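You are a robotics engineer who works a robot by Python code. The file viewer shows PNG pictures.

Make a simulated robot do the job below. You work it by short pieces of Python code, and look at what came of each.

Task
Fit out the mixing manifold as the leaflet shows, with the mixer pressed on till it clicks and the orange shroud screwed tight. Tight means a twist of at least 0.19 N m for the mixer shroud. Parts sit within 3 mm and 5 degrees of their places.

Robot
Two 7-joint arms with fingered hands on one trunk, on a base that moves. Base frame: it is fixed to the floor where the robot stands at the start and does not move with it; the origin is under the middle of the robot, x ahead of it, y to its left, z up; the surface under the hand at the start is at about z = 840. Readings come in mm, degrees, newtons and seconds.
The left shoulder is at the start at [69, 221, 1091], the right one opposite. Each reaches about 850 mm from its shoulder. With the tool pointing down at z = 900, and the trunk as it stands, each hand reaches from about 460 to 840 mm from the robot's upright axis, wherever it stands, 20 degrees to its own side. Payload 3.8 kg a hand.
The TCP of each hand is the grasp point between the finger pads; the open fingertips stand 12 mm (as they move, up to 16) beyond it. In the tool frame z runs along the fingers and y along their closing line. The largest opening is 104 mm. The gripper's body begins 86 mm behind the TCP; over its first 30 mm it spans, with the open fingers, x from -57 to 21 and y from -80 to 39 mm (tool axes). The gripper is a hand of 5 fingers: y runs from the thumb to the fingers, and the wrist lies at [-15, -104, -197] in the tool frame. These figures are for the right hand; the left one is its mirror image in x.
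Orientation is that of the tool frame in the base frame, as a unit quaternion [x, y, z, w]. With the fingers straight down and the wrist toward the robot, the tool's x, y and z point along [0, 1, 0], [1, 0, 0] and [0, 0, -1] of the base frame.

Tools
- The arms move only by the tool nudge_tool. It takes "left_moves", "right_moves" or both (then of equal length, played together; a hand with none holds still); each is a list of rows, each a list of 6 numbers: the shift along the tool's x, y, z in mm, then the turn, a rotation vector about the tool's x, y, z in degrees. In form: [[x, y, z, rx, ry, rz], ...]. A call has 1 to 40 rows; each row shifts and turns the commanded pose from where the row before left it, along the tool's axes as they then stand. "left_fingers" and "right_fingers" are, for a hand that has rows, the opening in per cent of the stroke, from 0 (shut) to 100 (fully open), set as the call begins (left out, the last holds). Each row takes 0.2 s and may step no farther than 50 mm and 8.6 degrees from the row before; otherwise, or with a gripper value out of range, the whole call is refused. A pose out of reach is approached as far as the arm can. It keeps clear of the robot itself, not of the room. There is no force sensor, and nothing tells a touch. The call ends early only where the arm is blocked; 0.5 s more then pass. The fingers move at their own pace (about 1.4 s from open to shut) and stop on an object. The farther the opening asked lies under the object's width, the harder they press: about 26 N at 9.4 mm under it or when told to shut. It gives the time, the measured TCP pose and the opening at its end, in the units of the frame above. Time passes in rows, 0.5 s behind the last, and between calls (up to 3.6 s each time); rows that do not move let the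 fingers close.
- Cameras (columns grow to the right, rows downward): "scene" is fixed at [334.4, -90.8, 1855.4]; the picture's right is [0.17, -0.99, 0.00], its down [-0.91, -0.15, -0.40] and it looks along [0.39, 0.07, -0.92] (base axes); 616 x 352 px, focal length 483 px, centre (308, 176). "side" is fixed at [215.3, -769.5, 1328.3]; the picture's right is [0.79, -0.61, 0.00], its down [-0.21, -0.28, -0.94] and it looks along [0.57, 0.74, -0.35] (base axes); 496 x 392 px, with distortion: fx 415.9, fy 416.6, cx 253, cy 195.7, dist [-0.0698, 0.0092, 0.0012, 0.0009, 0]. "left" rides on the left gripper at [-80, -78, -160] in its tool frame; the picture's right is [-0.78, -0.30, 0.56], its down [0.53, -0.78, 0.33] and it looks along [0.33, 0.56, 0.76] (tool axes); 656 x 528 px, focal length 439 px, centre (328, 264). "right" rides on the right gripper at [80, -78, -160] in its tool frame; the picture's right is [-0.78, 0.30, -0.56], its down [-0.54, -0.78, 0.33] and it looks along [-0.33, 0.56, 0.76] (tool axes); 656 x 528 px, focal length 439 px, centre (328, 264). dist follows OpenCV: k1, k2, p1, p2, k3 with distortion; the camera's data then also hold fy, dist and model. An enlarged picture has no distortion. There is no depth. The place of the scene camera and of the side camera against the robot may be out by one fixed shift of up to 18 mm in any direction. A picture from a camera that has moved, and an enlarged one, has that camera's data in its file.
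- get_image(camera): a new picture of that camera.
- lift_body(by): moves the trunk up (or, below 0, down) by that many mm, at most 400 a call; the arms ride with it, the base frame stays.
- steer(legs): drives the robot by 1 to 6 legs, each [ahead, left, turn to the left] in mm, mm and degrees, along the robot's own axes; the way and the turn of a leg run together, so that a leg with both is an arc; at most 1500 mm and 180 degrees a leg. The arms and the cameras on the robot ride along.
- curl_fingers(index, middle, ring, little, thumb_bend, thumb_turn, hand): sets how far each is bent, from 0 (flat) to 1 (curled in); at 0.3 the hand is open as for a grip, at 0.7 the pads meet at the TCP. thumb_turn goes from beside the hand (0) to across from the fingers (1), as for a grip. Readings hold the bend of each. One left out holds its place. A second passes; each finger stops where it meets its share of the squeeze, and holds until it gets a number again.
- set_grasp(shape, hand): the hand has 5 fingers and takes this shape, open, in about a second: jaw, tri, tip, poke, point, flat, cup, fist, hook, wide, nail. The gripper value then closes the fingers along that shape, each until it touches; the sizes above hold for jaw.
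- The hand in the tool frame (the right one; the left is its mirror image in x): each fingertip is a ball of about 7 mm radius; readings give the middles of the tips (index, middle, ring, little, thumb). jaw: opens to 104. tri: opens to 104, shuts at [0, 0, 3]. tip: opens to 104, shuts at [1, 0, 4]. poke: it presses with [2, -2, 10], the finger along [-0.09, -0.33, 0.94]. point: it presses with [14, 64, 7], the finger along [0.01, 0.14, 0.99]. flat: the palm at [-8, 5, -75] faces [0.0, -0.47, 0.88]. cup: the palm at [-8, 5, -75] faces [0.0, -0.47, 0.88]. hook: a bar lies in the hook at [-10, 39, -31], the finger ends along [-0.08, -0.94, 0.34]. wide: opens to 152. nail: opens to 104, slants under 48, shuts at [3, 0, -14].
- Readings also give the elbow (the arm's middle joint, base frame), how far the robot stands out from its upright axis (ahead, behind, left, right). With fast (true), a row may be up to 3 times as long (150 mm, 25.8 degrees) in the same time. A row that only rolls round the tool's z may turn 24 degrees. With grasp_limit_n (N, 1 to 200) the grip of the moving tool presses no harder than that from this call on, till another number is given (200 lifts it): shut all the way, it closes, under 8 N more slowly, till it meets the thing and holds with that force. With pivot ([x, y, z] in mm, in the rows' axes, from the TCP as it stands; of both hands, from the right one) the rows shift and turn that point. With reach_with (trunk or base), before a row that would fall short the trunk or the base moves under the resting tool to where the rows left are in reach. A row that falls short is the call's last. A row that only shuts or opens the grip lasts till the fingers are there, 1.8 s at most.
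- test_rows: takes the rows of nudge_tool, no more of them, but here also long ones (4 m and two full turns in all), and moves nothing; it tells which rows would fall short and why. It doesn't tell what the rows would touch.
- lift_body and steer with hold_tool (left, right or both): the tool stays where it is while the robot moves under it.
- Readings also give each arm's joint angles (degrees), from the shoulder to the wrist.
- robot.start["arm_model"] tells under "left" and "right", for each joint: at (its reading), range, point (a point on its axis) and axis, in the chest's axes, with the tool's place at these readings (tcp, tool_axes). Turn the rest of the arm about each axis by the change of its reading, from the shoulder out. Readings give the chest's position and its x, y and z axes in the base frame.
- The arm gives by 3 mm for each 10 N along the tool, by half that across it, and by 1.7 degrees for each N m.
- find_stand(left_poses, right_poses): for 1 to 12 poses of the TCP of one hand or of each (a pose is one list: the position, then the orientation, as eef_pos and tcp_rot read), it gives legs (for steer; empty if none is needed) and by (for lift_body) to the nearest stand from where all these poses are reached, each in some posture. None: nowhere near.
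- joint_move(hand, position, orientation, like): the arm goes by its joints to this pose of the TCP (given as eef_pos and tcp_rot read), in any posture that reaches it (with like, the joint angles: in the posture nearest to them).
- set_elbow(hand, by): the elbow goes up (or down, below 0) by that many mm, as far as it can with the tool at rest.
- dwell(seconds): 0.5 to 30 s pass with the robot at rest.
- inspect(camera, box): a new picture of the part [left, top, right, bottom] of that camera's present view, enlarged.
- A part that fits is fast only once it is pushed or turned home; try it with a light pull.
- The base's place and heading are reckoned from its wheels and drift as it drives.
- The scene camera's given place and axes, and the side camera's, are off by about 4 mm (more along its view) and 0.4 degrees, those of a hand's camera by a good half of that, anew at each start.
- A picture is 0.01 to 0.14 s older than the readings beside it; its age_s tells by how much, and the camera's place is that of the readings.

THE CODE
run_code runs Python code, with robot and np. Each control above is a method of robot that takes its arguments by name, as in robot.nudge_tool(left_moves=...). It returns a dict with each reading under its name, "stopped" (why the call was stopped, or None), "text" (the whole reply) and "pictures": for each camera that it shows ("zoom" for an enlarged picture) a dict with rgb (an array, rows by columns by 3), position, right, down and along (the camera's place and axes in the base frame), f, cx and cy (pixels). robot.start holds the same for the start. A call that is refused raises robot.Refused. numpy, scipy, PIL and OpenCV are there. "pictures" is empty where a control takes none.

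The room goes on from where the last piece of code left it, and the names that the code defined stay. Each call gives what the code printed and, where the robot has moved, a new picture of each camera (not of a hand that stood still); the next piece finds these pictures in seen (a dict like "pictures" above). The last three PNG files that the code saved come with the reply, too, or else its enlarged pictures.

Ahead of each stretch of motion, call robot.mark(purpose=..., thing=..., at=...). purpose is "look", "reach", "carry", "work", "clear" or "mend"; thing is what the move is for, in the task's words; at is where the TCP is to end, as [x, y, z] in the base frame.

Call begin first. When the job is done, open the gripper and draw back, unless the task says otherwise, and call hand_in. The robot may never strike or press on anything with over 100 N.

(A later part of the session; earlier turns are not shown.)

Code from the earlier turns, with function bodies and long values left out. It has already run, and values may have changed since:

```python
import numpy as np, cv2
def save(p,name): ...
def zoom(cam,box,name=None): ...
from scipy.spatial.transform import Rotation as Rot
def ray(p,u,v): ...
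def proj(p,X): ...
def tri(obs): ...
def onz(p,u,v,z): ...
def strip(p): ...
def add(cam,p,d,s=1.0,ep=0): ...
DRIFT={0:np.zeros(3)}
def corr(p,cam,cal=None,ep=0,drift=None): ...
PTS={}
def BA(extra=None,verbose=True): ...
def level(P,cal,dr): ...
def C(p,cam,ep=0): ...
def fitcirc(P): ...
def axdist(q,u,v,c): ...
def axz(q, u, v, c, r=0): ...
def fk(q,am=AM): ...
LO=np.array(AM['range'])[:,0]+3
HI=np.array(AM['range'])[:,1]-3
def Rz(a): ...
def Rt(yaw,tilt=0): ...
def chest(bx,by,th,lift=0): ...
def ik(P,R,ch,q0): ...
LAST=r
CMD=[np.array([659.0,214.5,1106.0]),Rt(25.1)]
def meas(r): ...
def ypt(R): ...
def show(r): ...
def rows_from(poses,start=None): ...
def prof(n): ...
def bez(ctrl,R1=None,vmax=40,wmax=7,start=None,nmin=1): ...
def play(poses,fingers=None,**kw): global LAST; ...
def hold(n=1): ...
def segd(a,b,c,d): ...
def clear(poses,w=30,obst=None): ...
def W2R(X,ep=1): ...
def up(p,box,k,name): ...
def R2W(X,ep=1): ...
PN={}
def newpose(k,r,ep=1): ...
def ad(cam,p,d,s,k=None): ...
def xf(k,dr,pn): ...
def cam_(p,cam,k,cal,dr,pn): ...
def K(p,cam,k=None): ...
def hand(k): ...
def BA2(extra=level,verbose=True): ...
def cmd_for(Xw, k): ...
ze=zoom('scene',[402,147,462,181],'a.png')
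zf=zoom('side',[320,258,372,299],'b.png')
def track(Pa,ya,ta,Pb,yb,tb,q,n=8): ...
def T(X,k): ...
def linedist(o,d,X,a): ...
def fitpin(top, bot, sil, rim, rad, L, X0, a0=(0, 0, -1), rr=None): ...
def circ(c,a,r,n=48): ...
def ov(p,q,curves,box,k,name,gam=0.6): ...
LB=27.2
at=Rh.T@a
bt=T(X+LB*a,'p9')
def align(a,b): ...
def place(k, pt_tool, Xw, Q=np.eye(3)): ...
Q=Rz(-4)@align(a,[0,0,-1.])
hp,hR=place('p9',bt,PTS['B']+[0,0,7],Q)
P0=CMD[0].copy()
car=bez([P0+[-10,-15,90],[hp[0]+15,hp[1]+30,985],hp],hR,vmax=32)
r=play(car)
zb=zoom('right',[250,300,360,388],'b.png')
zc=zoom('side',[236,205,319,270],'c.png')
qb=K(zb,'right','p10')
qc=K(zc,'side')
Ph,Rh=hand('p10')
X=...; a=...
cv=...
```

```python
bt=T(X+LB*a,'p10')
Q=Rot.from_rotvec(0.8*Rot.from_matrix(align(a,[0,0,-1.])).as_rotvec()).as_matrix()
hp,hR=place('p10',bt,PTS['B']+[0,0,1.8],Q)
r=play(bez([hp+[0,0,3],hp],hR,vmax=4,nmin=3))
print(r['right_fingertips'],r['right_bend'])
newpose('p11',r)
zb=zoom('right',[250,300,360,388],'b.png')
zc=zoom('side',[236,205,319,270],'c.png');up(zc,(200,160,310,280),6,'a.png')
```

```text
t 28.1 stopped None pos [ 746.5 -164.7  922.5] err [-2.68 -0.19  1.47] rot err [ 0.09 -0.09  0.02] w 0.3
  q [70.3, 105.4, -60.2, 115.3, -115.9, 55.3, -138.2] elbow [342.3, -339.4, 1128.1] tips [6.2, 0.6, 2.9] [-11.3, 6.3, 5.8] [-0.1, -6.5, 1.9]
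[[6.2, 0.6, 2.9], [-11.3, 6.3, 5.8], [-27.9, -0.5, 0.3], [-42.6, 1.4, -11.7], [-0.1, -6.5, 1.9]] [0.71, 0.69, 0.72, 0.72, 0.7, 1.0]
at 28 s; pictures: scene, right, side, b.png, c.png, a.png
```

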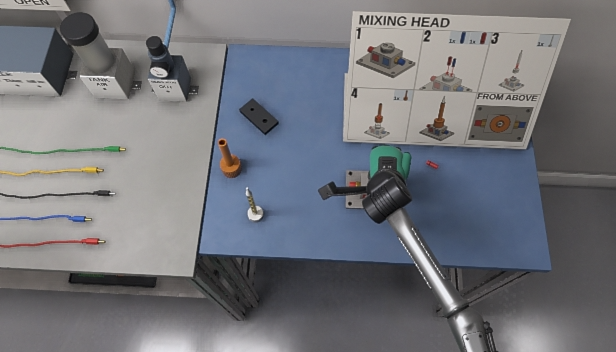

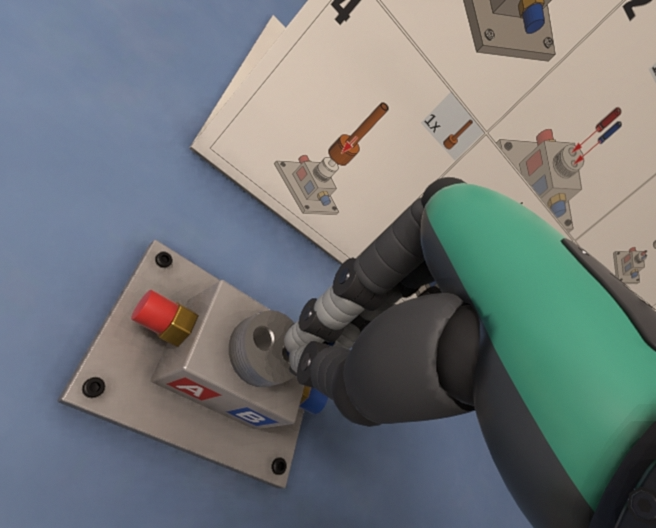

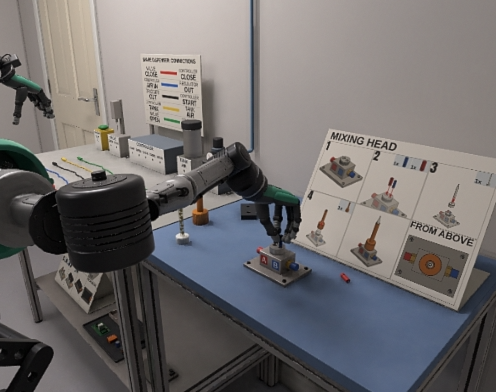

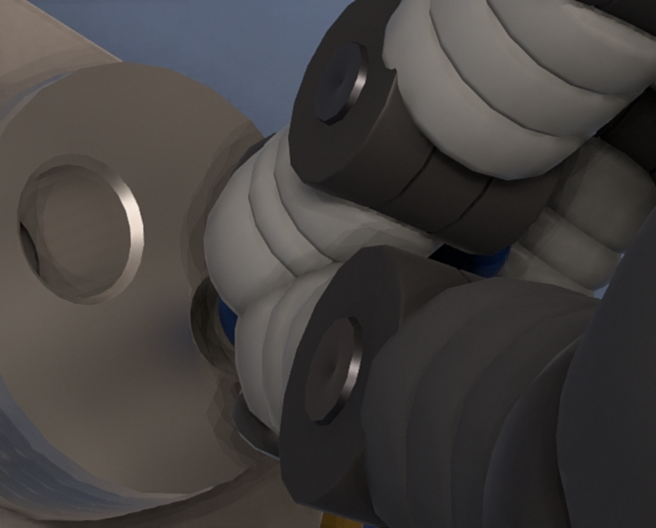

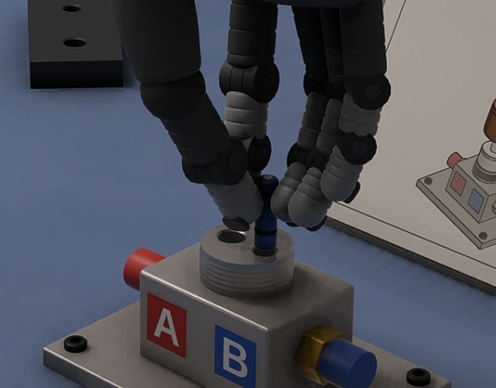

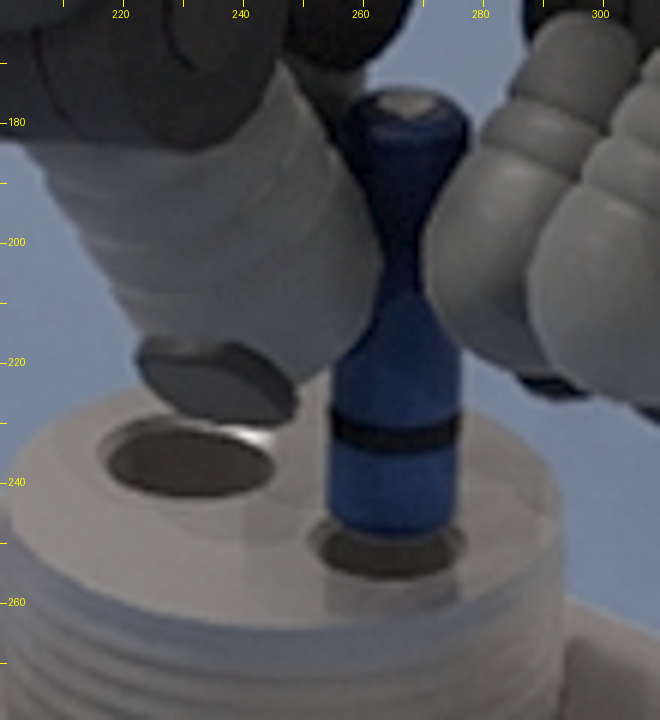

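```python
robot.mark(purpose='work',thing='blue valve',at=[749,-164,910])
P0=CMD[0].copy()
r=play([(P0+np.array([-0.2,0.15,-z]),CMD[1]) for z in (1.5,3.5,6,8.5,10.5)])
print(r['right_fingertips'],r['right_bend'])
newpose('p12',r)
zb=zoom('right',[250,300,360,388],'b.png')
zc=zoom('side',[236,205,319,270],'c.png');up(zc,(200,160,310,280),6,'a.png')
```

```text
t 29.4 stopped None pos [ 747.8 -166.3  911. ] err [-1.18 -1.94  0.47] rot err [ 0.09 -0.08  0.1 ] w 0.3
  q [69.5, 105.2, -61.2, 115.3, -117.2, 53.9, -137.1] elbow [347.0, -337.4, 1127.5] tips [6.2, 0.6, 2.9] [-11.3, 6.3, 5.8] [-0.1, -6.5, 1.9]
[[6.2, 0.6, 2.9], [-11.3, 6.3, 5.8], [-27.9, -0.5, 0.3], [-42.6, 1.4, -11.7], [-0.1, -6.5, 1.9]] [0.71, 0.7, 0.72, 0.72, 0.7, 1.0]
at 29 s; pictures: scene, right, side, b.png, c.png, a.png
```

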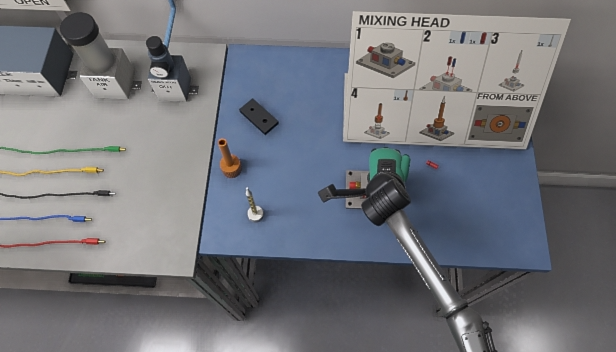

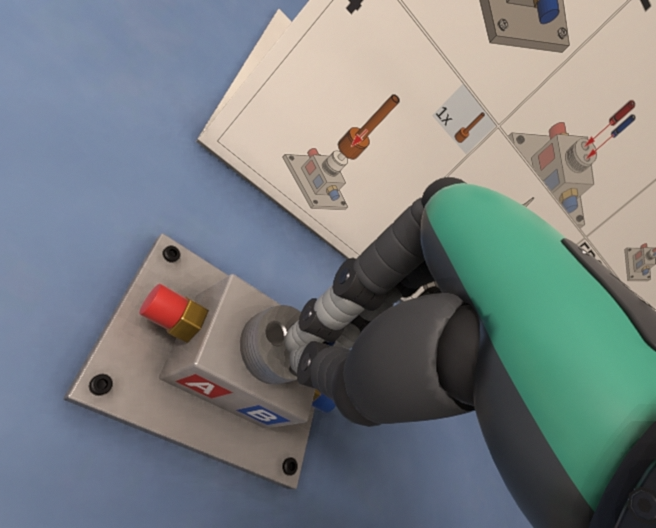

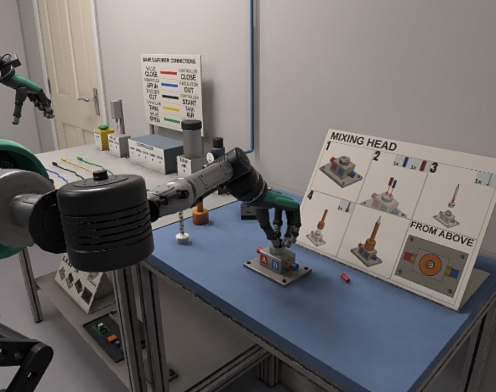

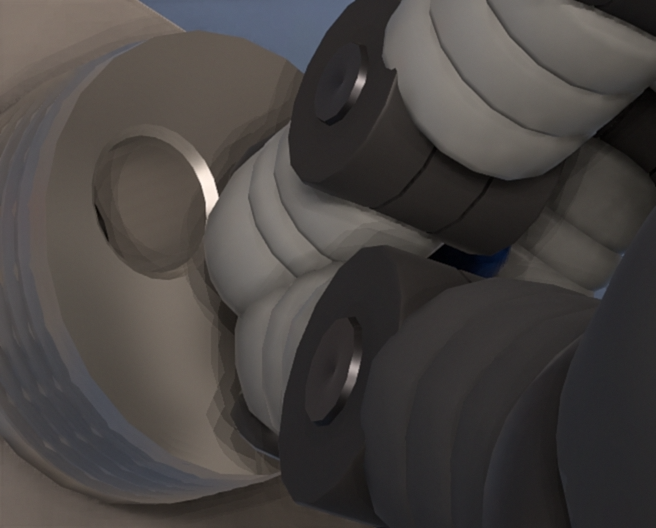

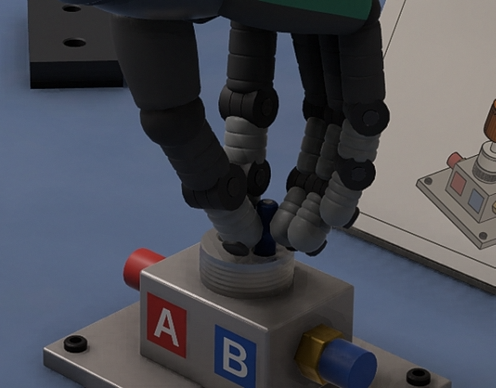

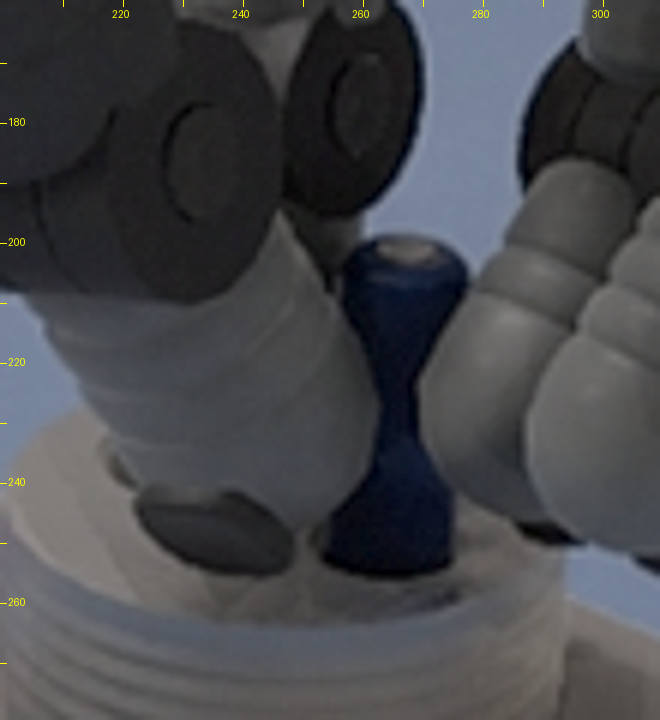

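```python
P0=CMD[0].copy()
r=play([(P0+np.array([0,0,-z]),CMD[1]) for z in (1.5,3.0)])
zc0=zoom('side',[236,205,319,270]);up(zc0,(200,160,310,280),5,'c.png')
robot.mark(purpose='clear',thing='blue valve',at=[749,-164,945])
P0=CMD[0].copy()
r=play(hold(3)+bez([P0+[0,0,36]],vmax=14),fingers=26)
newpose('p13',r)
zb=zoom('right',[220,300,330,388],'b.png')
zc=zoom('side',[236,205,319,270]);up(zc,(200,160,310,280),5,'a.png')
```

```text
t 30.3 stopped None pos [ 747.4 -166.2  910.5] err [-1.58 -1.84  2.97] rot err [ 0.1  -0.24  0.11] w 0.3
  q [69.4, 105.3, -61.3, 115.3, -117.4, 53.7, -136.8] elbow [344.4, -339.3, 1129.8] tips [6.2, 0.6, 2.9] [-11.3, 6.3, 5.8] [-0.1, -6.5, 1.9]
t 32.9 stopped None pos [ 747.7 -164.3  943.2] err [-1.28  0.06 -0.33] rot err [ 0.09 -0.08  0.1 ] w 28.5
  q [70.7, 105.3, -56.9, 114.6, -113.1, 58.1, -140.7] elbow [343.0, -337.2, 1128.7] tips [6.4, 20.5, 4.4] [-11.4, 21.0, 3.5] [-0.4, -21.8, 3.7]
at 33 s; pictures: scene, right, side, c.png, b.png, a.png
```

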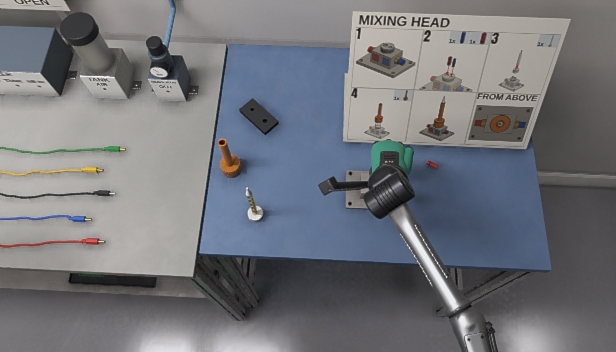

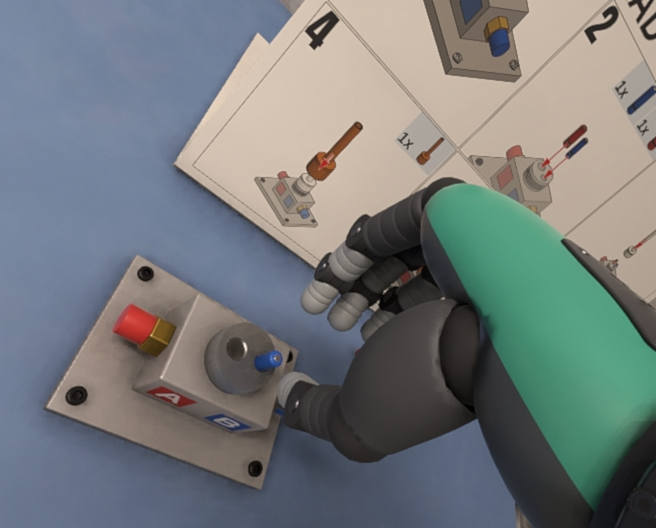

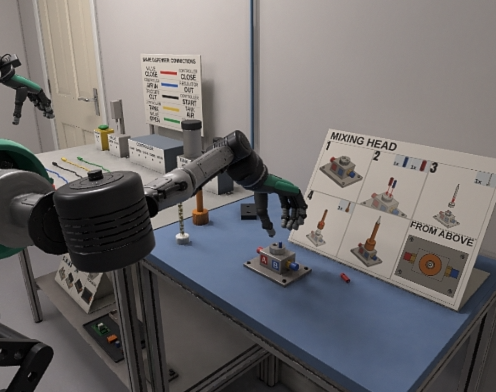

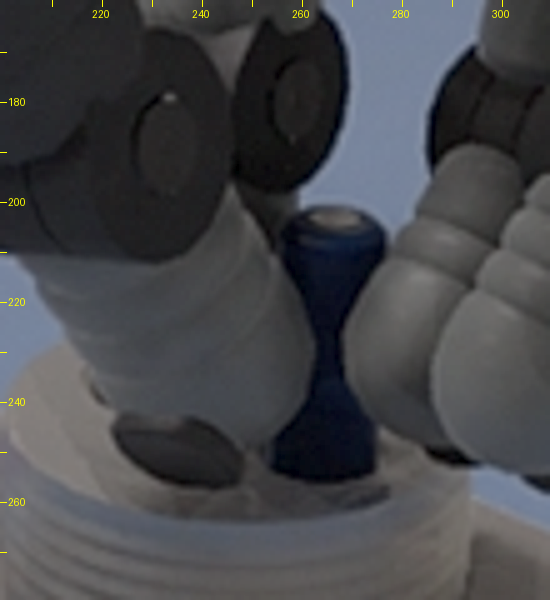

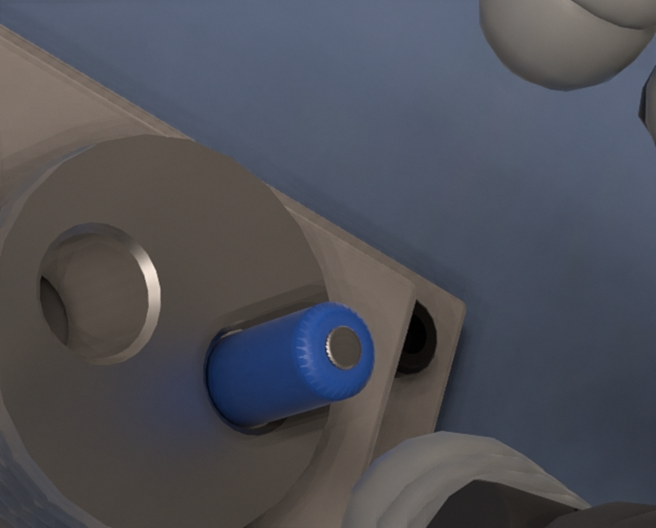

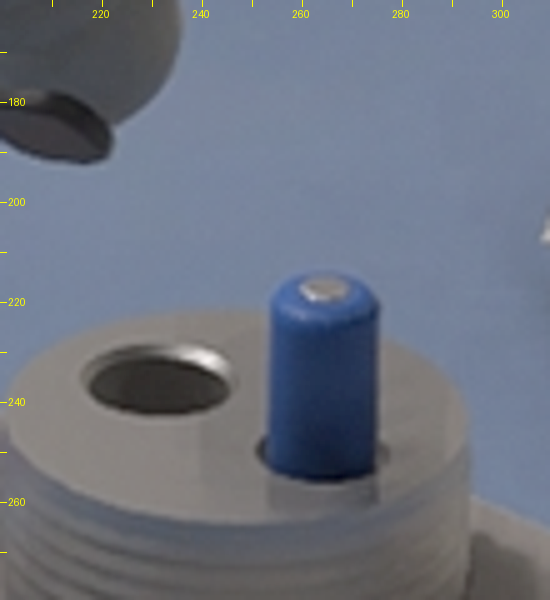

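```python
ad('right',zb,dict(A=(99,293),blue2=(344,346.5),pFR=(466,302)),2.5,'p13');ad('side',zc,dict(blue2=(264.5,217.5)),.7)
ad('right',seen['right'],dict(bFL=(145.5,273),bNL=(76,396),bNR=(255,468),pFL=(137,254),pNL=(46,408),L3=(174,163)),0.8,'p13')
BA2(verbose=False);print(PTS['blue2']-PTS['B'],PTS['A'],PTS['B'])
# depth of bore A from the edge of its floor
qb=K(zb,'right','p13')
for uv in [(66,328),(55,288),(62,305)]: print('floor edge',PTS['A'][2]-[z for z in np.arange(895,870,-.1) if np.linalg.norm((onz(qb,*uv,z)-PTS['A'])[:2])>5.15 and z<892][0])
rng=np.random.default_rng(0)
def allik(P,R,lift=0,flip=False,n=6):
    ch_=(np.array(LAST['chest position'])+[0,0,lift],np.array(LAST['chest axes']).T);best=None
    for j3 in (-60,-90,-120,-140):
        q=np.array([80-(j3+60)*.7,90,j3,110,-150,70,-150.])
        if flip: q[4]+=180;q[5]*=-1;q[6]+=180
        q,e,el,w=ik(P,R,ch_,q)
        m=np.min(np.r_[q-LO,HI-q])+3
        if best is None or (round(e),-m)<(round(best[1]),-best[4]): best=(q,e,el,w,m)
    return best
for flip in (False,True):
  for lift in ((0,150) if not flip else (0,)):
    for ti in (-62,-72,-80):
        for yw in (15,30):
            q,e,el,w,m=allik([749,-157,915],Rt(yw,ti),lift,flip);print(flip,lift,ti,yw,q.round(0),'err',round(e,1),'el',el.round(0),'wr',w.round(0))
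```

```text
[-0.16  0.09 13.24] [ 747.37 -157.62  897.85] [ 749.33 -173.53  897.84]
floor edge 13.64798861348072
floor edge 13.447988613480675
floor edge 13.64798861348072
False 0 -62 15 [ 137.   81. -139.  121. -160.   91. -145.] err 0.0 el [ 437. -292. 1109.] wr [ 605.  -23. 1021.]
False 0 -62 30 [   6.  112.  -16.  128. -161.   70. -136.] err 0.1 el [ 407. -293. 1189.] wr [ 575.  -65. 1021.]
False 0 -72 15 [ 135.   72. -144.  118. -161.   97. -142.] err 10.7 el [ 465. -263. 1130.] wr [608.   1. 995.]
False 0 -72 30 [ -15.  138.  -11.  128. -161.   73. -112.] err 0.0 el [ 452. -192. 1265.] wr [567. -51. 990.]
False 0 -80 15 [ 131.   65. -144.  115. -161.  102. -141.] err 22.5 el [ 487. -236. 1137.] wr [613.  20. 973.]
False 0 -80 30 [ -24.  144.  -10.  127. -161.   81. -108.] err 1.5 el [ 475. -153. 1262.] wr [563. -42. 964.]
False 150 -62 15 [ 114.   63. -144.  106. -161.   85. -119.] err 10.0 el [ 498. -226. 1248.] wr [ 613.  -15. 1023.]
False 150 -62 30 [ 119.   67. -144.  108. -161.   75. -131.] err 58.5 el [ 485. -244. 1255.] wr [ 619.  -25. 1050.]
False 150 -72 15 [ 109.   55. -144.  102. -161.   92. -118.] err 14.7 el [ 518. -193. 1238.] wr [611.   5. 992.]
False 150 -72 30 [ 112.   56. -144.  103. -161.   86. -125.] err 71.3 el [ 516. -196. 1247.] wr [ 615.   11. 1011.]
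False 150 -80 15 [ 105.   50. -144.   97. -161.   98. -119.] err 18.3 el [ 529. -168. 1225.] wr [611.  17. 965.]
False 150 -80 30 [ 106.   49. -144.   98. -161.   93. -123.] err 78.8 el [ 531. -163. 1232.] wr [611.  30. 977.]
True 0 -62 15 [ 121.   83. -122.  121.   18.  -92.   32.] err 0.0 el [ 434. -294. 1095.] wr [ 605.  -23. 1021.]
True 0 -62 30 [ 120.   95. -120.  128.   12.  -76.   22.] err 0.0 el [ 382. -326. 1075.] wr [ 575.  -65. 1021.]
True 0 -72 15 [ 119.   78. -126.  120.   11.  -98.   32.] err 0.0 el [ 451. -280. 1097.] wr [601.  -7. 990.]
True 0 -72 30 [ 117.   92. -124.  128.    0.  -81.   24.] err 0.0 el [ 396. -319. 1078.] wr [567. -51. 990.]
True 0 -80 15 [ 117.   75. -128.  118.    6. -102.   32.] err 0.0 el [ 464. -268. 1097.] wr [598.   1. 964.]
True 0 -80 30 [ 115.   89. -127.  127.   -8.  -86.   25.] err 0.0 el [ 409. -311. 1079.] wr [563. -43. 964.]
at 33 s; pictures: none, as the robot has not moved
```

```python
qe=K(ze,'scene');qf=K(zf,'side')
rt=tri([(qe,369,209),(qf,269.5,219)])[0];zt=PTS['H1b'][2];print('table',zt,'top',rt)
rb=onz(qe,257,156,rt[2]);rr_=onz(qe,285,169,rt[2]);print(rb,rr_,np.degrees(np.arctan2(*(rb-rt)[[1,0]])))
for tp,yw,ti in [(15,25,-68),(15,15,-65),(20,20,-62),(10,30,-72)]:
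    a1=bez([[834,-290,880]],Rt(-18,tp));a2=bez([[834,-290,845]],start=a1[-1]);a3=bez([[834,-290,930],[790,-220,960],[749,-157,935]],Rt(yw,ti),start=a2[-1]);a4=bez([[749,-157,912]],start=a3[-1])
    print(tp,yw,ti,len(a1+a2+a3+a4),robot.test_rows(right_moves=rows_from(a1+a2+a3+a4))['text'])
```

```text
table 839.6620182355877 top [ 828.03 -301.48  844.4 ]
[ 836.89 -276.24  844.4 ] [ 834.75 -282.58  844.4 ] 70.65070257164304
15 25 -68 25 every row is in reach
right fingertips at the last pose, as now bent (base frame): [[767.0, -150.0, 905.0], [770.0, -156.0, 921.0], [771.0, -158.0, 938.0], [771.0, -153.0, 956.0], [729.0, -169.0, 911.0]]
15 15 -65 24 every row is in reach
right fingertips at the last pose, as now bent (base frame): [[768.0, -153.0, 905.0], [770.0, -160.0, 920.0], [771.0, -164.0, 937.0], [772.0, -159.0, 956.0], [727.0, -166.0, 911.0]]
20 20 -62 26 every row is in reach
right fingertips at the last pose, as now bent (base frame): [[767.0, -151.0, 905.0], [770.0, -159.0, 920.0], [772.0, -163.0, 937.0], [772.0, -159.0, 955.0], [728.0, -168.0, 911.0]]
10 30 -72 25 every row is in reach
right fingertips at the last pose, as now bent (base frame): [[767.0, -149.0, 905.0], [769.0, -153.0, 921.0], [770.0, -155.0, 938.0], [768.0, -148.0, 956.0], [730.0, -171.0, 911.0]]
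at 33 s; pictures: scene, side
```

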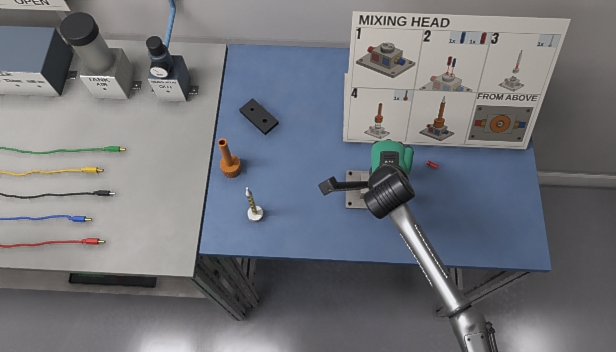

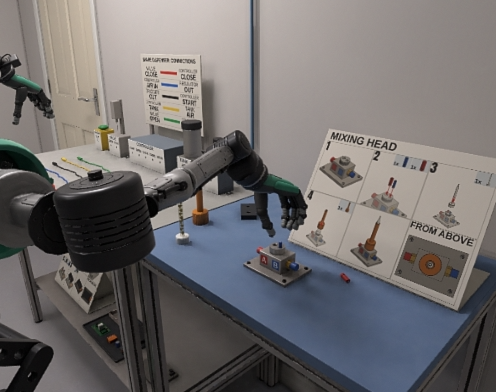

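```python
ad('scene',ze,dict(rt=(369,209)),1);ad('side',zf,dict(rt=(269.5,219)),1)
ax=(rb-rt)/np.linalg.norm(rb-rt);az=np.degrees(np.arctan2(ax[1],ax[0]))
G=rt+9.5*ax;G[2]=zt+5
Ph,Rh=hand('p13')
Rpick=Rt(az-90+0.3,12)
Q=Rpick@CMD[1].T
hp,hR=place('p13',np.array([2,0,-7.]),G+[0,0,26],Q);print(G,hp)
robot.mark(purpose='mend',thing='red valve',at=[float(G[0]),float(G[1]),840])
r=robot.set_grasp(shape='nail',hand='right');print(r['right_fingertips'],r['right_bend'])
path=bez([[780,-235,950],[hp[0]-6,hp[1]+3,935],hp],hR,vmax=28)
r=play(path,fingers=21)
print(r['right_fingertips'],r['right_bend'])
newpose('p14',r)
zb=zoom('right',[240,270,400,400],'b.png')
zc=zoom('side',[305,232,388,297],'c.png');up(zc,(150,100,350,330),3,'a.png')
```

```text
[ 831.17 -292.52  844.66] [ 832.78 -289.05  864.12]
[[2.1, 58.1, 2.7], [-9.8, -2.9, -43.1], [-27.1, -7.2, -51.9], [-37.2, -8.2, -57.9], [-0.8, -59.2, 2.2]] [0.31, 0.91, 0.93, 0.93, 0.33, 0.98]
t 36.7 stopped None pos [ 831.  -290.7  862.2] err [-1.78 -1.65 -1.92] rot err [-0.21  0.15  0.08] w 22.0
  q [65.1, 94.8, -62.5, 77.1, -95.2, 44.2, -144.6] elbow [388.0, -320.2, 1098.8] tips [3.1, 17.0, -14.5] [-8.9, -3.3, -47.4] [1.9, -18.8, -14.8]
[[3.1, 17.0, -14.5], [-8.9, -3.3, -47.4], [-24.7, -6.8, -56.0], [-35.9, -7.8, -61.6], [1.9, -18.8, -14.8]] [0.72, 0.93, 0.95, 0.97, 0.5, 1.0]
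at 37 s; pictures: scene, right, side, b.png, c.png, a.png
```

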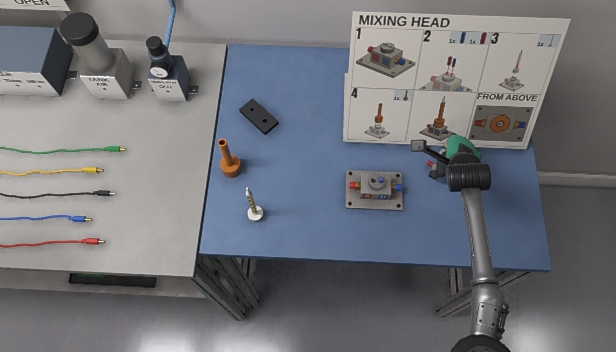

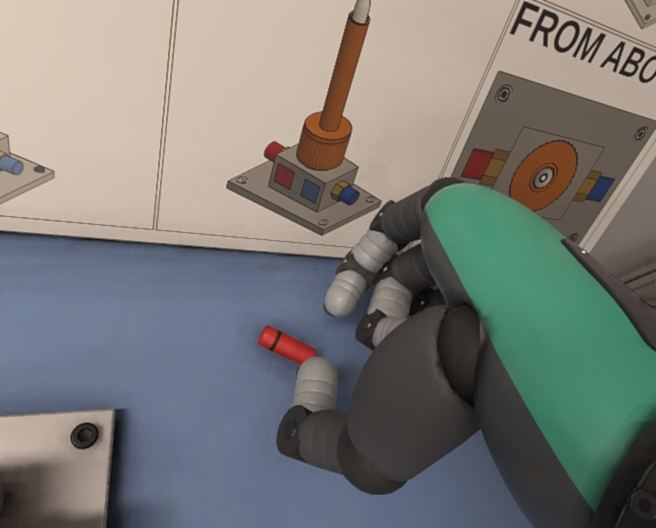

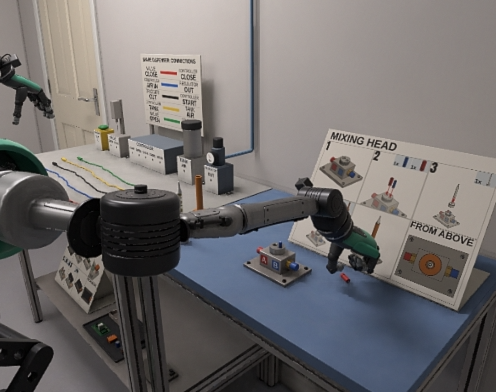

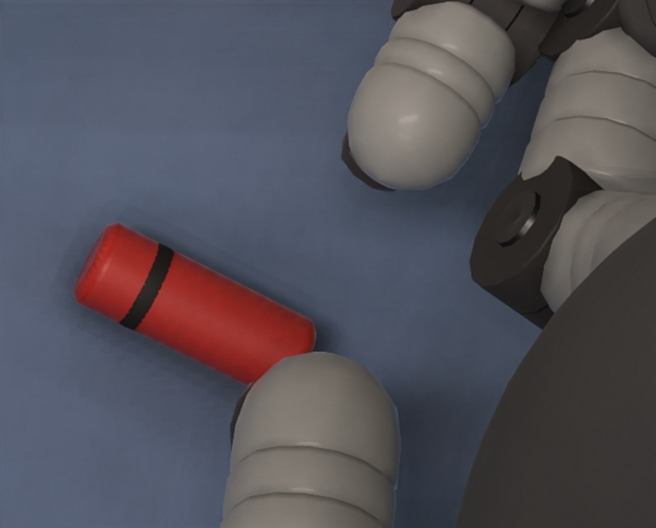

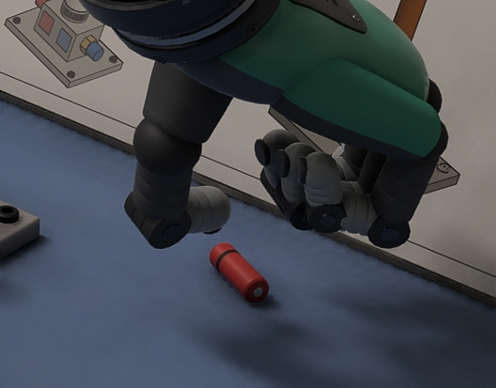

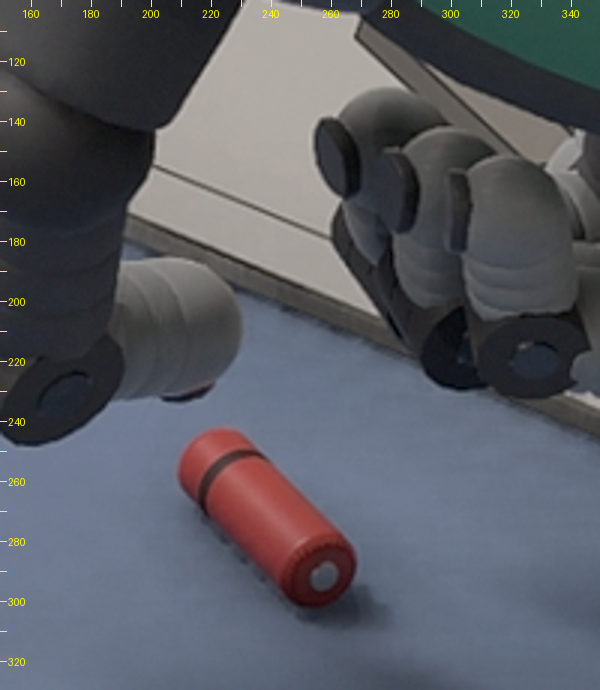

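```python
ad('right',seen['right'],dict(bFR=(84.5,435),pFR=(116,409.5)),0.8,'p14')
ad('side',zc,dict(rt=(257.8,291)),.8)
ad('right',zb,{(3.1,17.0,-14.5):(413,125)},7,'p14')
ad('right',zb,dict(rring=(147,286)),4,'p14');ad('scene',ze,dict(rring=(285,169)),1.5);ad('side',zf,dict(rring=(222,172)),3)
BA2()
qb=K(zb,'right','p14');qc=K(zc,'side');Ph,Rh=hand('p14')
print(PTS['rt'],PTS['rring'],'table',PTS['H1b'][2])
for i in (0,4):
    X=Ph+Rh@np.array(LAST['right_fingertips'][i]);print(X,proj(qb,X),proj(qc,X))
Xt=tri([(qb,318,430),(qc,211,206)]);print('thumb',Xt,T(Xt[0],'p14'))
zp=PTS['rt'][2]
e1=[onz(qb,u,v,zp) for u,v in [(125,226),(305,316)]];e2=[onz(qb,u,v,zp) for u,v in [(82,305),(245,381)]]
c1=(e1[0]+e2[0])/2;c2=(e1[1]+e2[1])/2;print(c1,c2,np.degrees(np.arctan2(*(c1-c2)[[1,0]])),'hand yaw',ypt(Rh))
```

```text
rms 0.6455732133284543 [('H1', 'scene', None, array([-2.2,  1. ])), ('pNL', 'right', 'p0', array([ 2.3, -2.4])), ((-10.1, 18.4, 4.5), 'right', 'p6', array([0.4, 3.5])), ((9.4, 18.8, 3.9), 'side', 'p6', array([-2.2,  0. ])), ('H1', 'right', 'p9', array([ 2.2, -0.7])), ((3.1, 17.0, -14.5), 'right', 'p14', array([ 0.6, -2.9]))]
{'scene': array([-0.12,  0.99,  1.66,  0.05, -0.32, -0.05]), 'side': array([ 0.53, -0.4 ,  0.24, -0.04, -0.15,  0.24]), 'left': array([-1.05,  0.11, -1.24,  0.08,  0.08,  0.04]), 'right': array([ 2.88,  1.87,  2.29, -0.39,  0.14,  0.05]), 'shift': array([ -1.42,  -2.07, -11.65])}
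{0: array([0., 0., 0.]), 1: array([ 0.08, -2.37, -0.18])} {'p0': array([ 0.02, -0.09, -0.09, -0.03, -0.03, -0.01]), 'p1': array([-0.35, -0.21, -0.09,  0.  ,  0.06, -0.03]), 'p2': array([-0.28, -0.49,  0.15, -0.03, -0.01, -0.  ]), 'p3': array([-0.32, -0.19,  0.9 , -0.02,  0.02,  0.03]), 'p4': array([-0., -0.,  0.,  0., -0., -0.]), 'p5': array([-0.18,  0.04,  0.15,  0.03, -0.03, -0.03]), 'p6': array([ 0.21, -0.04,  0.26,  0.02,  0.01, -0.05]), 'p7': array([-0.  , -0.32, -0.3 ,  0.03, -0.01, -0.08]), 'p8': array([-0., -0., -0.,  0., -0.,  0.]), 'p9': array([ 0.48,  1.33, -0.48, -0.01,  0.03,  0.12]), 'p10': array([-0.88,  0.04, -0.27, -0.02,  0.04,  0.04]), 'p11': array([ 0., -0.,  0., -0.,  0., -0.]), 'p12': array([-0.,  0.,  0.,  0., -0., -0.]), 'p13': array([ 0.53,  0.59, -0.48, -0.02,  0.01, -0.05]), 'p14': array([ 0.79, -0.43,  0.21,  0.  , -0.  , -0.03])}
[ 827.6  -301.18  844.71] [ 834.1  -282.09  844.98] table 839.7465391671161
[ 846.72 -301.28  877.21] [417.49 104.65] [300.92 194.  ]
[ 812.51 -290.69  877.3 ] [323.62 419.79] [212.96 212.47]
thumb (array([ 811.5 , -289.72,  879.52]), [0.7, 0.7]) [  2.92 -20.07 -16.85]
[ 836.08 -276.77  844.71] [ 828.66 -297.6   844.71] 70.37858828791546 hand yaw -19.17670553588559
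at 37 s; pictures: none, as the robot has not moved
```

```python
ax=(c1-c2)/np.linalg.norm(c1-c2);G=c2+ax*((PTS['rt']-c2)@ax+9.5);G[2]=845.0
hp,hR=place('p14',np.array([2.7,-1.4,-14.7]),G);print(G,hp-CMD[0])
r=play(bez([hp+[0,0,15],hp],vmax=9))
print(r['right_fingertips'],r['right_bend'])
newpose('p15',r)
zb=zoom('right',[275,280,385,390],'b.png')
zc=zoom('side',[305,240,388,305],'c.png');up(zc,(130,130,330,310),3,'a.png')
```

```text
[ 830.6  -292.16  845.  ] [  1.38   3.49 -32.35]
t 39.1 stopped None pos [ 832.  -287.   832.2] err [-2.16 -1.45  0.43] rot err [-0.21  0.15  0.08] w 22.4
  q [62.7, 93.1, -64.3, 76.0, -95.9, 40.0, -143.2] elbow [393.4, -320.9, 1090.5] tips [2.3, 17.8, -14.1] [-8.9, -3.3, -47.4] [1.9, -18.8, -14.8]
[[2.3, 17.8, -14.1], [-8.9, -3.3, -47.4], [-25.4, -6.9, -55.4], [-35.9, -7.8, -61.6], [1.9, -18.8, -14.8]] [0.72, 0.93, 0.95, 0.96, 0.5, 1.0]
at 39 s; pictures: scene, right, side, b.png, c.png, a.png
```

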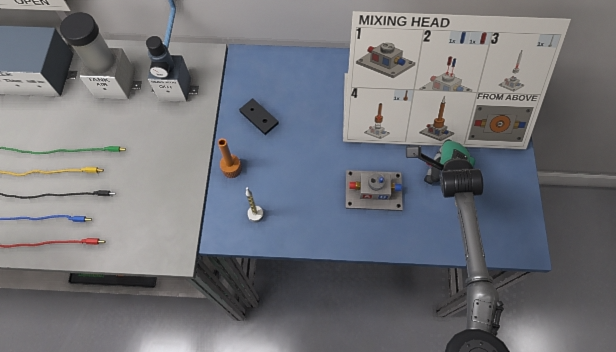

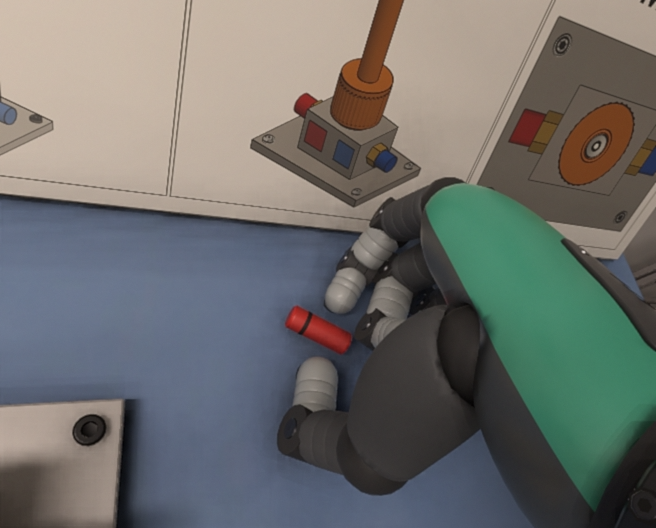

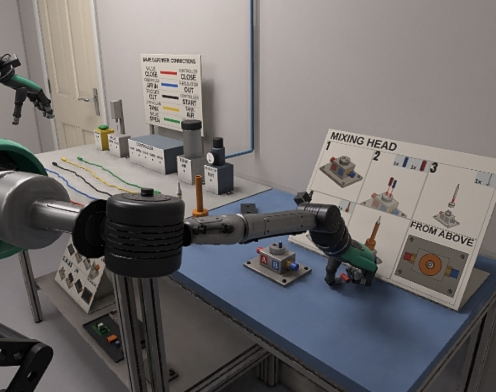

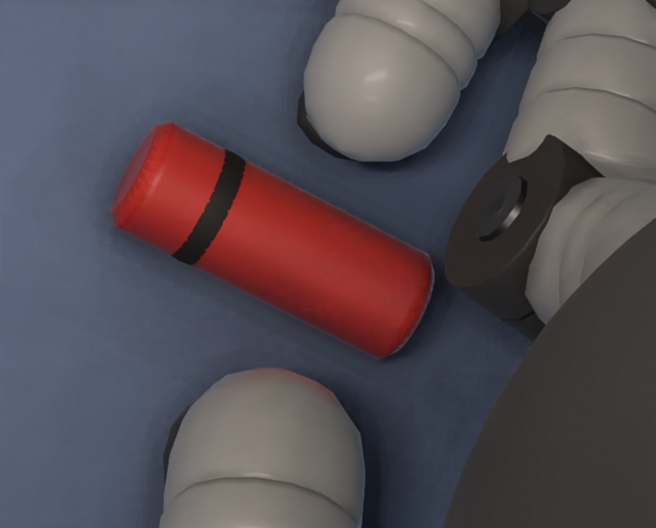

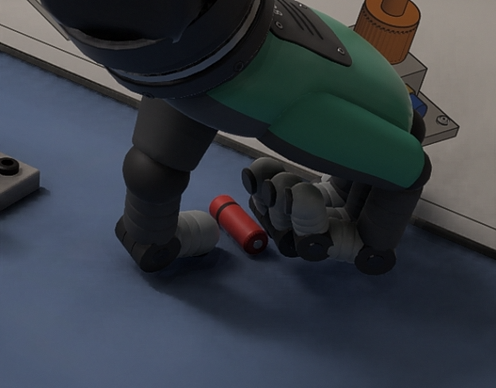

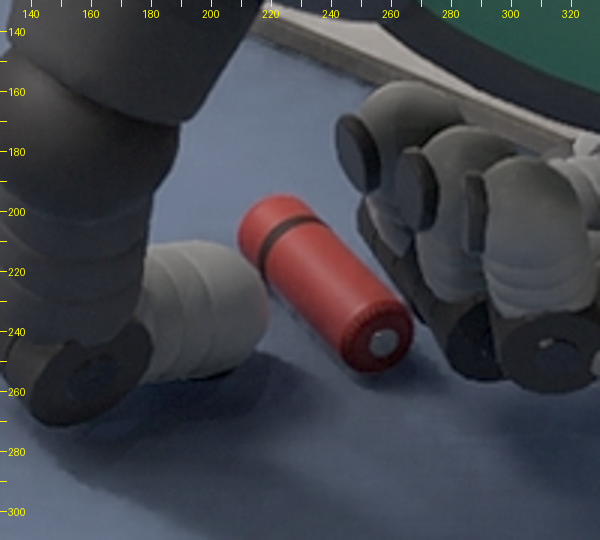

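```python
r=play(hold(1),fingers=0,grasp_limit_n=5)
print(r['right_fingertips'],r['right_bend'])
newpose('p16',r)
zb=zoom('right',[275,280,385,390],'b.png')
zc=zoom('side',[305,240,388,305],'c.png');up(zc,(130,130,330,310),3,'a.png')
```

```text
t 39.9 stopped None pos [ 832.  -286.7  832.1] err [-2.16 -1.15  0.33] rot err [-0.21  0.13  0.24] w 10.1
  q [62.7, 93.1, -64.4, 76.1, -95.9, 39.9, -143.1] elbow [393.4, -320.9, 1090.5] tips [3.6, 10.0, -13.5] [-8.9, -3.3, -47.4] [3.2, -14.3, -14.7]
[[3.6, 10.0, -13.5], [-8.9, -3.3, -47.4], [-25.4, -6.9, -55.4], [-35.9, -7.8, -61.6], [3.2, -14.3, -14.7]] [0.75, 0.93, 0.95, 0.96, 0.5, 1.0]
at 40 s; pictures: scene, right, side, b.png, c.png, a.png
```

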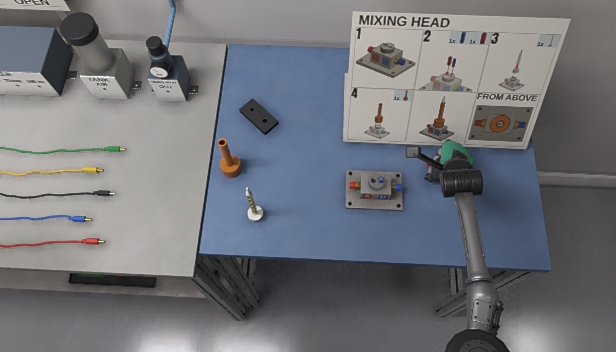

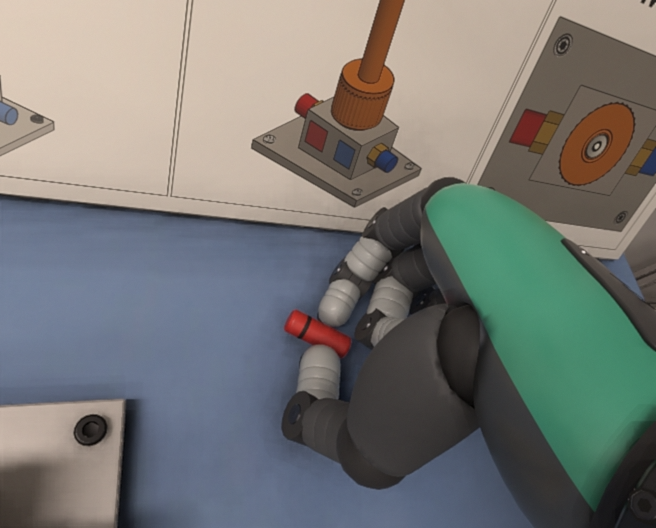

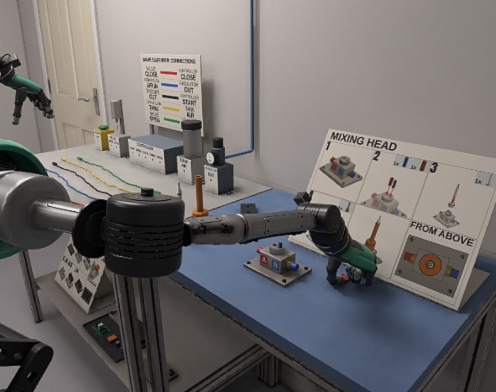

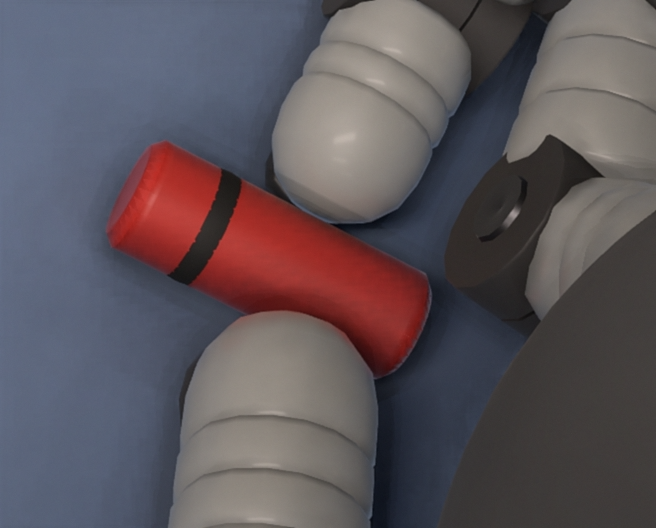

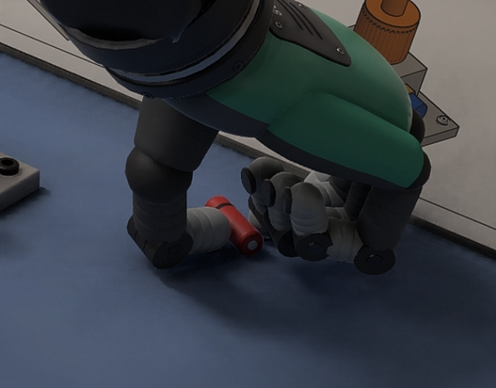

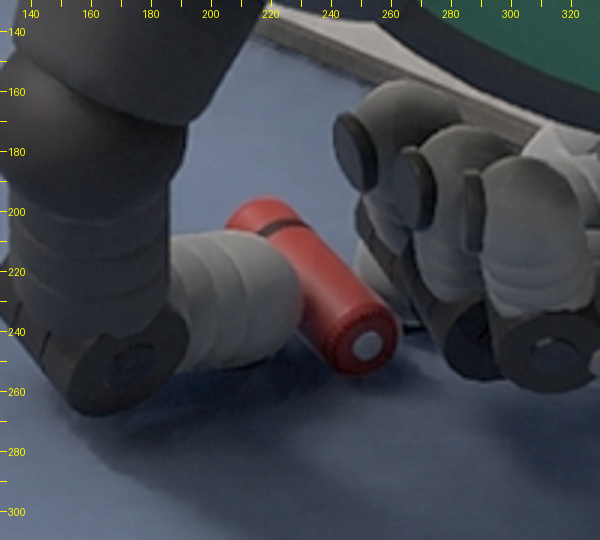

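```python
P0=CMD[0].copy()
r=play([(P0+np.array([0,0,z]),CMD[1]) for z in (3,7,11)])
print(r['right_fingertips'],r['right_bend'])
newpose('p17',r)
zb=zoom('right',[275,280,385,390],'b.png')
zc=zoom('side',[305,240,388,305],'c.png');up(zc,(130,110,330,290),3,'a.png')
```

```text
t 40.9 stopped None pos [ 831.5 -286.   842.8] err [-2.66 -0.45  0.03] rot err [-0.21  0.13  0.24] w 4.7
  q [63.2, 93.7, -63.4, 76.7, -96.0, 41.3, -143.2] elbow [392.0, -319.5, 1097.1] tips [4.4, 8.0, -13.3] [-8.5, -4.3, -54.5] [2.5, -12.7, -15.1]
[[4.4, 8.0, -13.3], [-8.5, -4.3, -54.5], [-25.1, -6.5, -60.9], [-35.7, -7.0, -66.6], [2.5, -12.7, -15.1]] [0.75, 0.97, 0.99, 1.0, 0.5, 1.0]
at 41 s; pictures: scene, right, side, b.png, c.png, a.png
```

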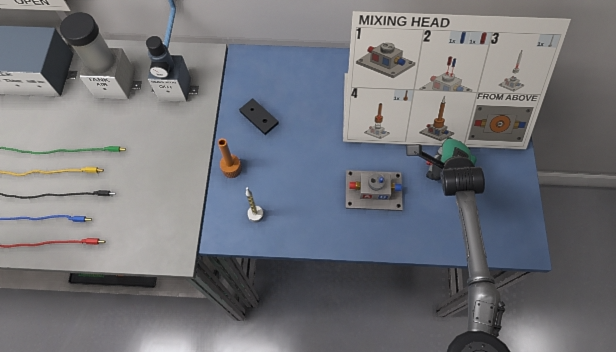

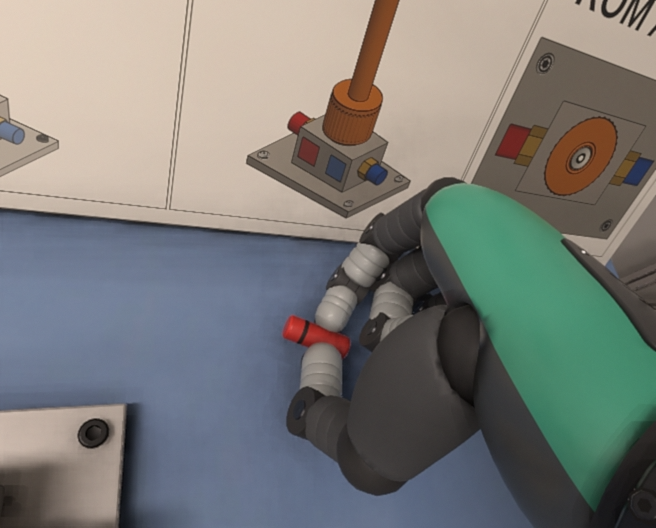

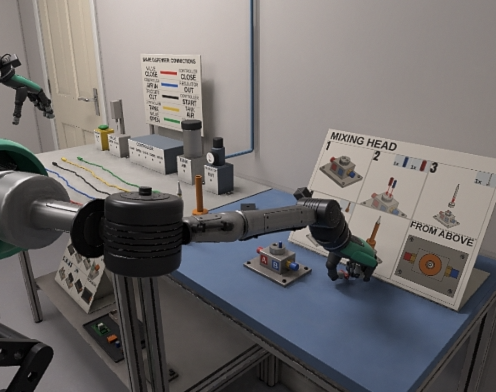

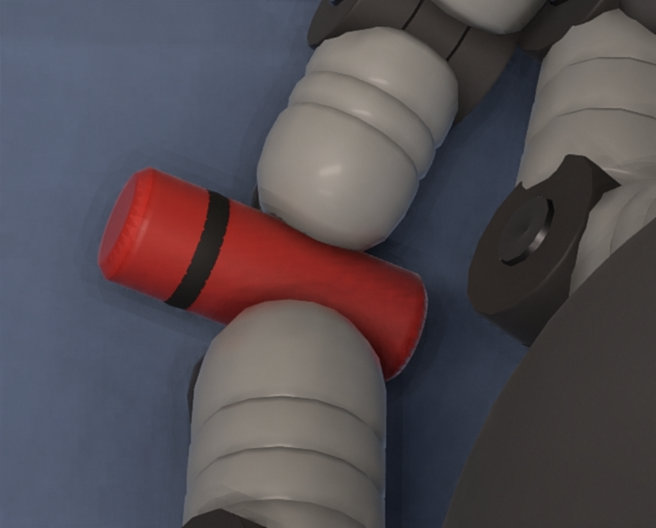

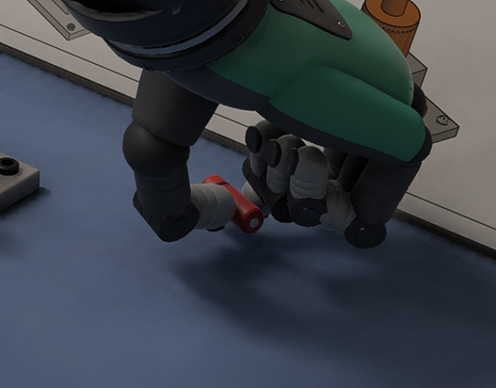

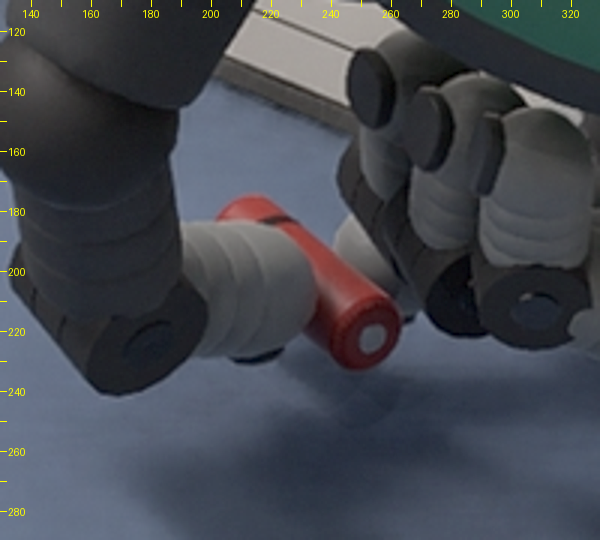

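```python
zb1=zoom('right',[275,280,385,390])
r=robot.dwell(seconds=2.0);LAST=r;show(r)
zb2=zoom('right',[275,280,385,390],'b.png')
zc2=zoom('side',[305,240,388,305],'c.png');up(zc2,(130,110,330,290),3,'a.png')
def redstat(p):
    im=np.asarray(p['rgb']).astype(int);m=(im[...,0]>im[...,1]*1.9)&(im[...,0]>70);ys,xs=np.nonzero(m[:,:250]);return m.sum(),xs.mean().round(2),ys.mean().round(2)
print(redstat(zb),redstat(zb1),redstat(zb2))
```

```text
t 42.9 stopped None pos [ 831.4 -286.1  842.5] err [-2.76 -0.55 -0.27] rot err [-0.28  0.22  0.24] w 4.9
  q [63.1, 93.6, -63.5, 76.7, -96.0, 41.3, -143.2] elbow [392.0, -319.5, 1097.1] tips [3.3, 7.5, -13.3] [-8.5, -4.3, -54.5] [2.5, -12.7, -15.1]
(np.int64(27099), np.float64(175.64), np.float64(244.02)) (np.int64(27056), np.float64(175.6), np.float64(243.99)) (np.int64(26967), np.float64(176.48), np.float64(242.01))
at 43 s; pictures: scene, side, b.png, c.png, a.png
```

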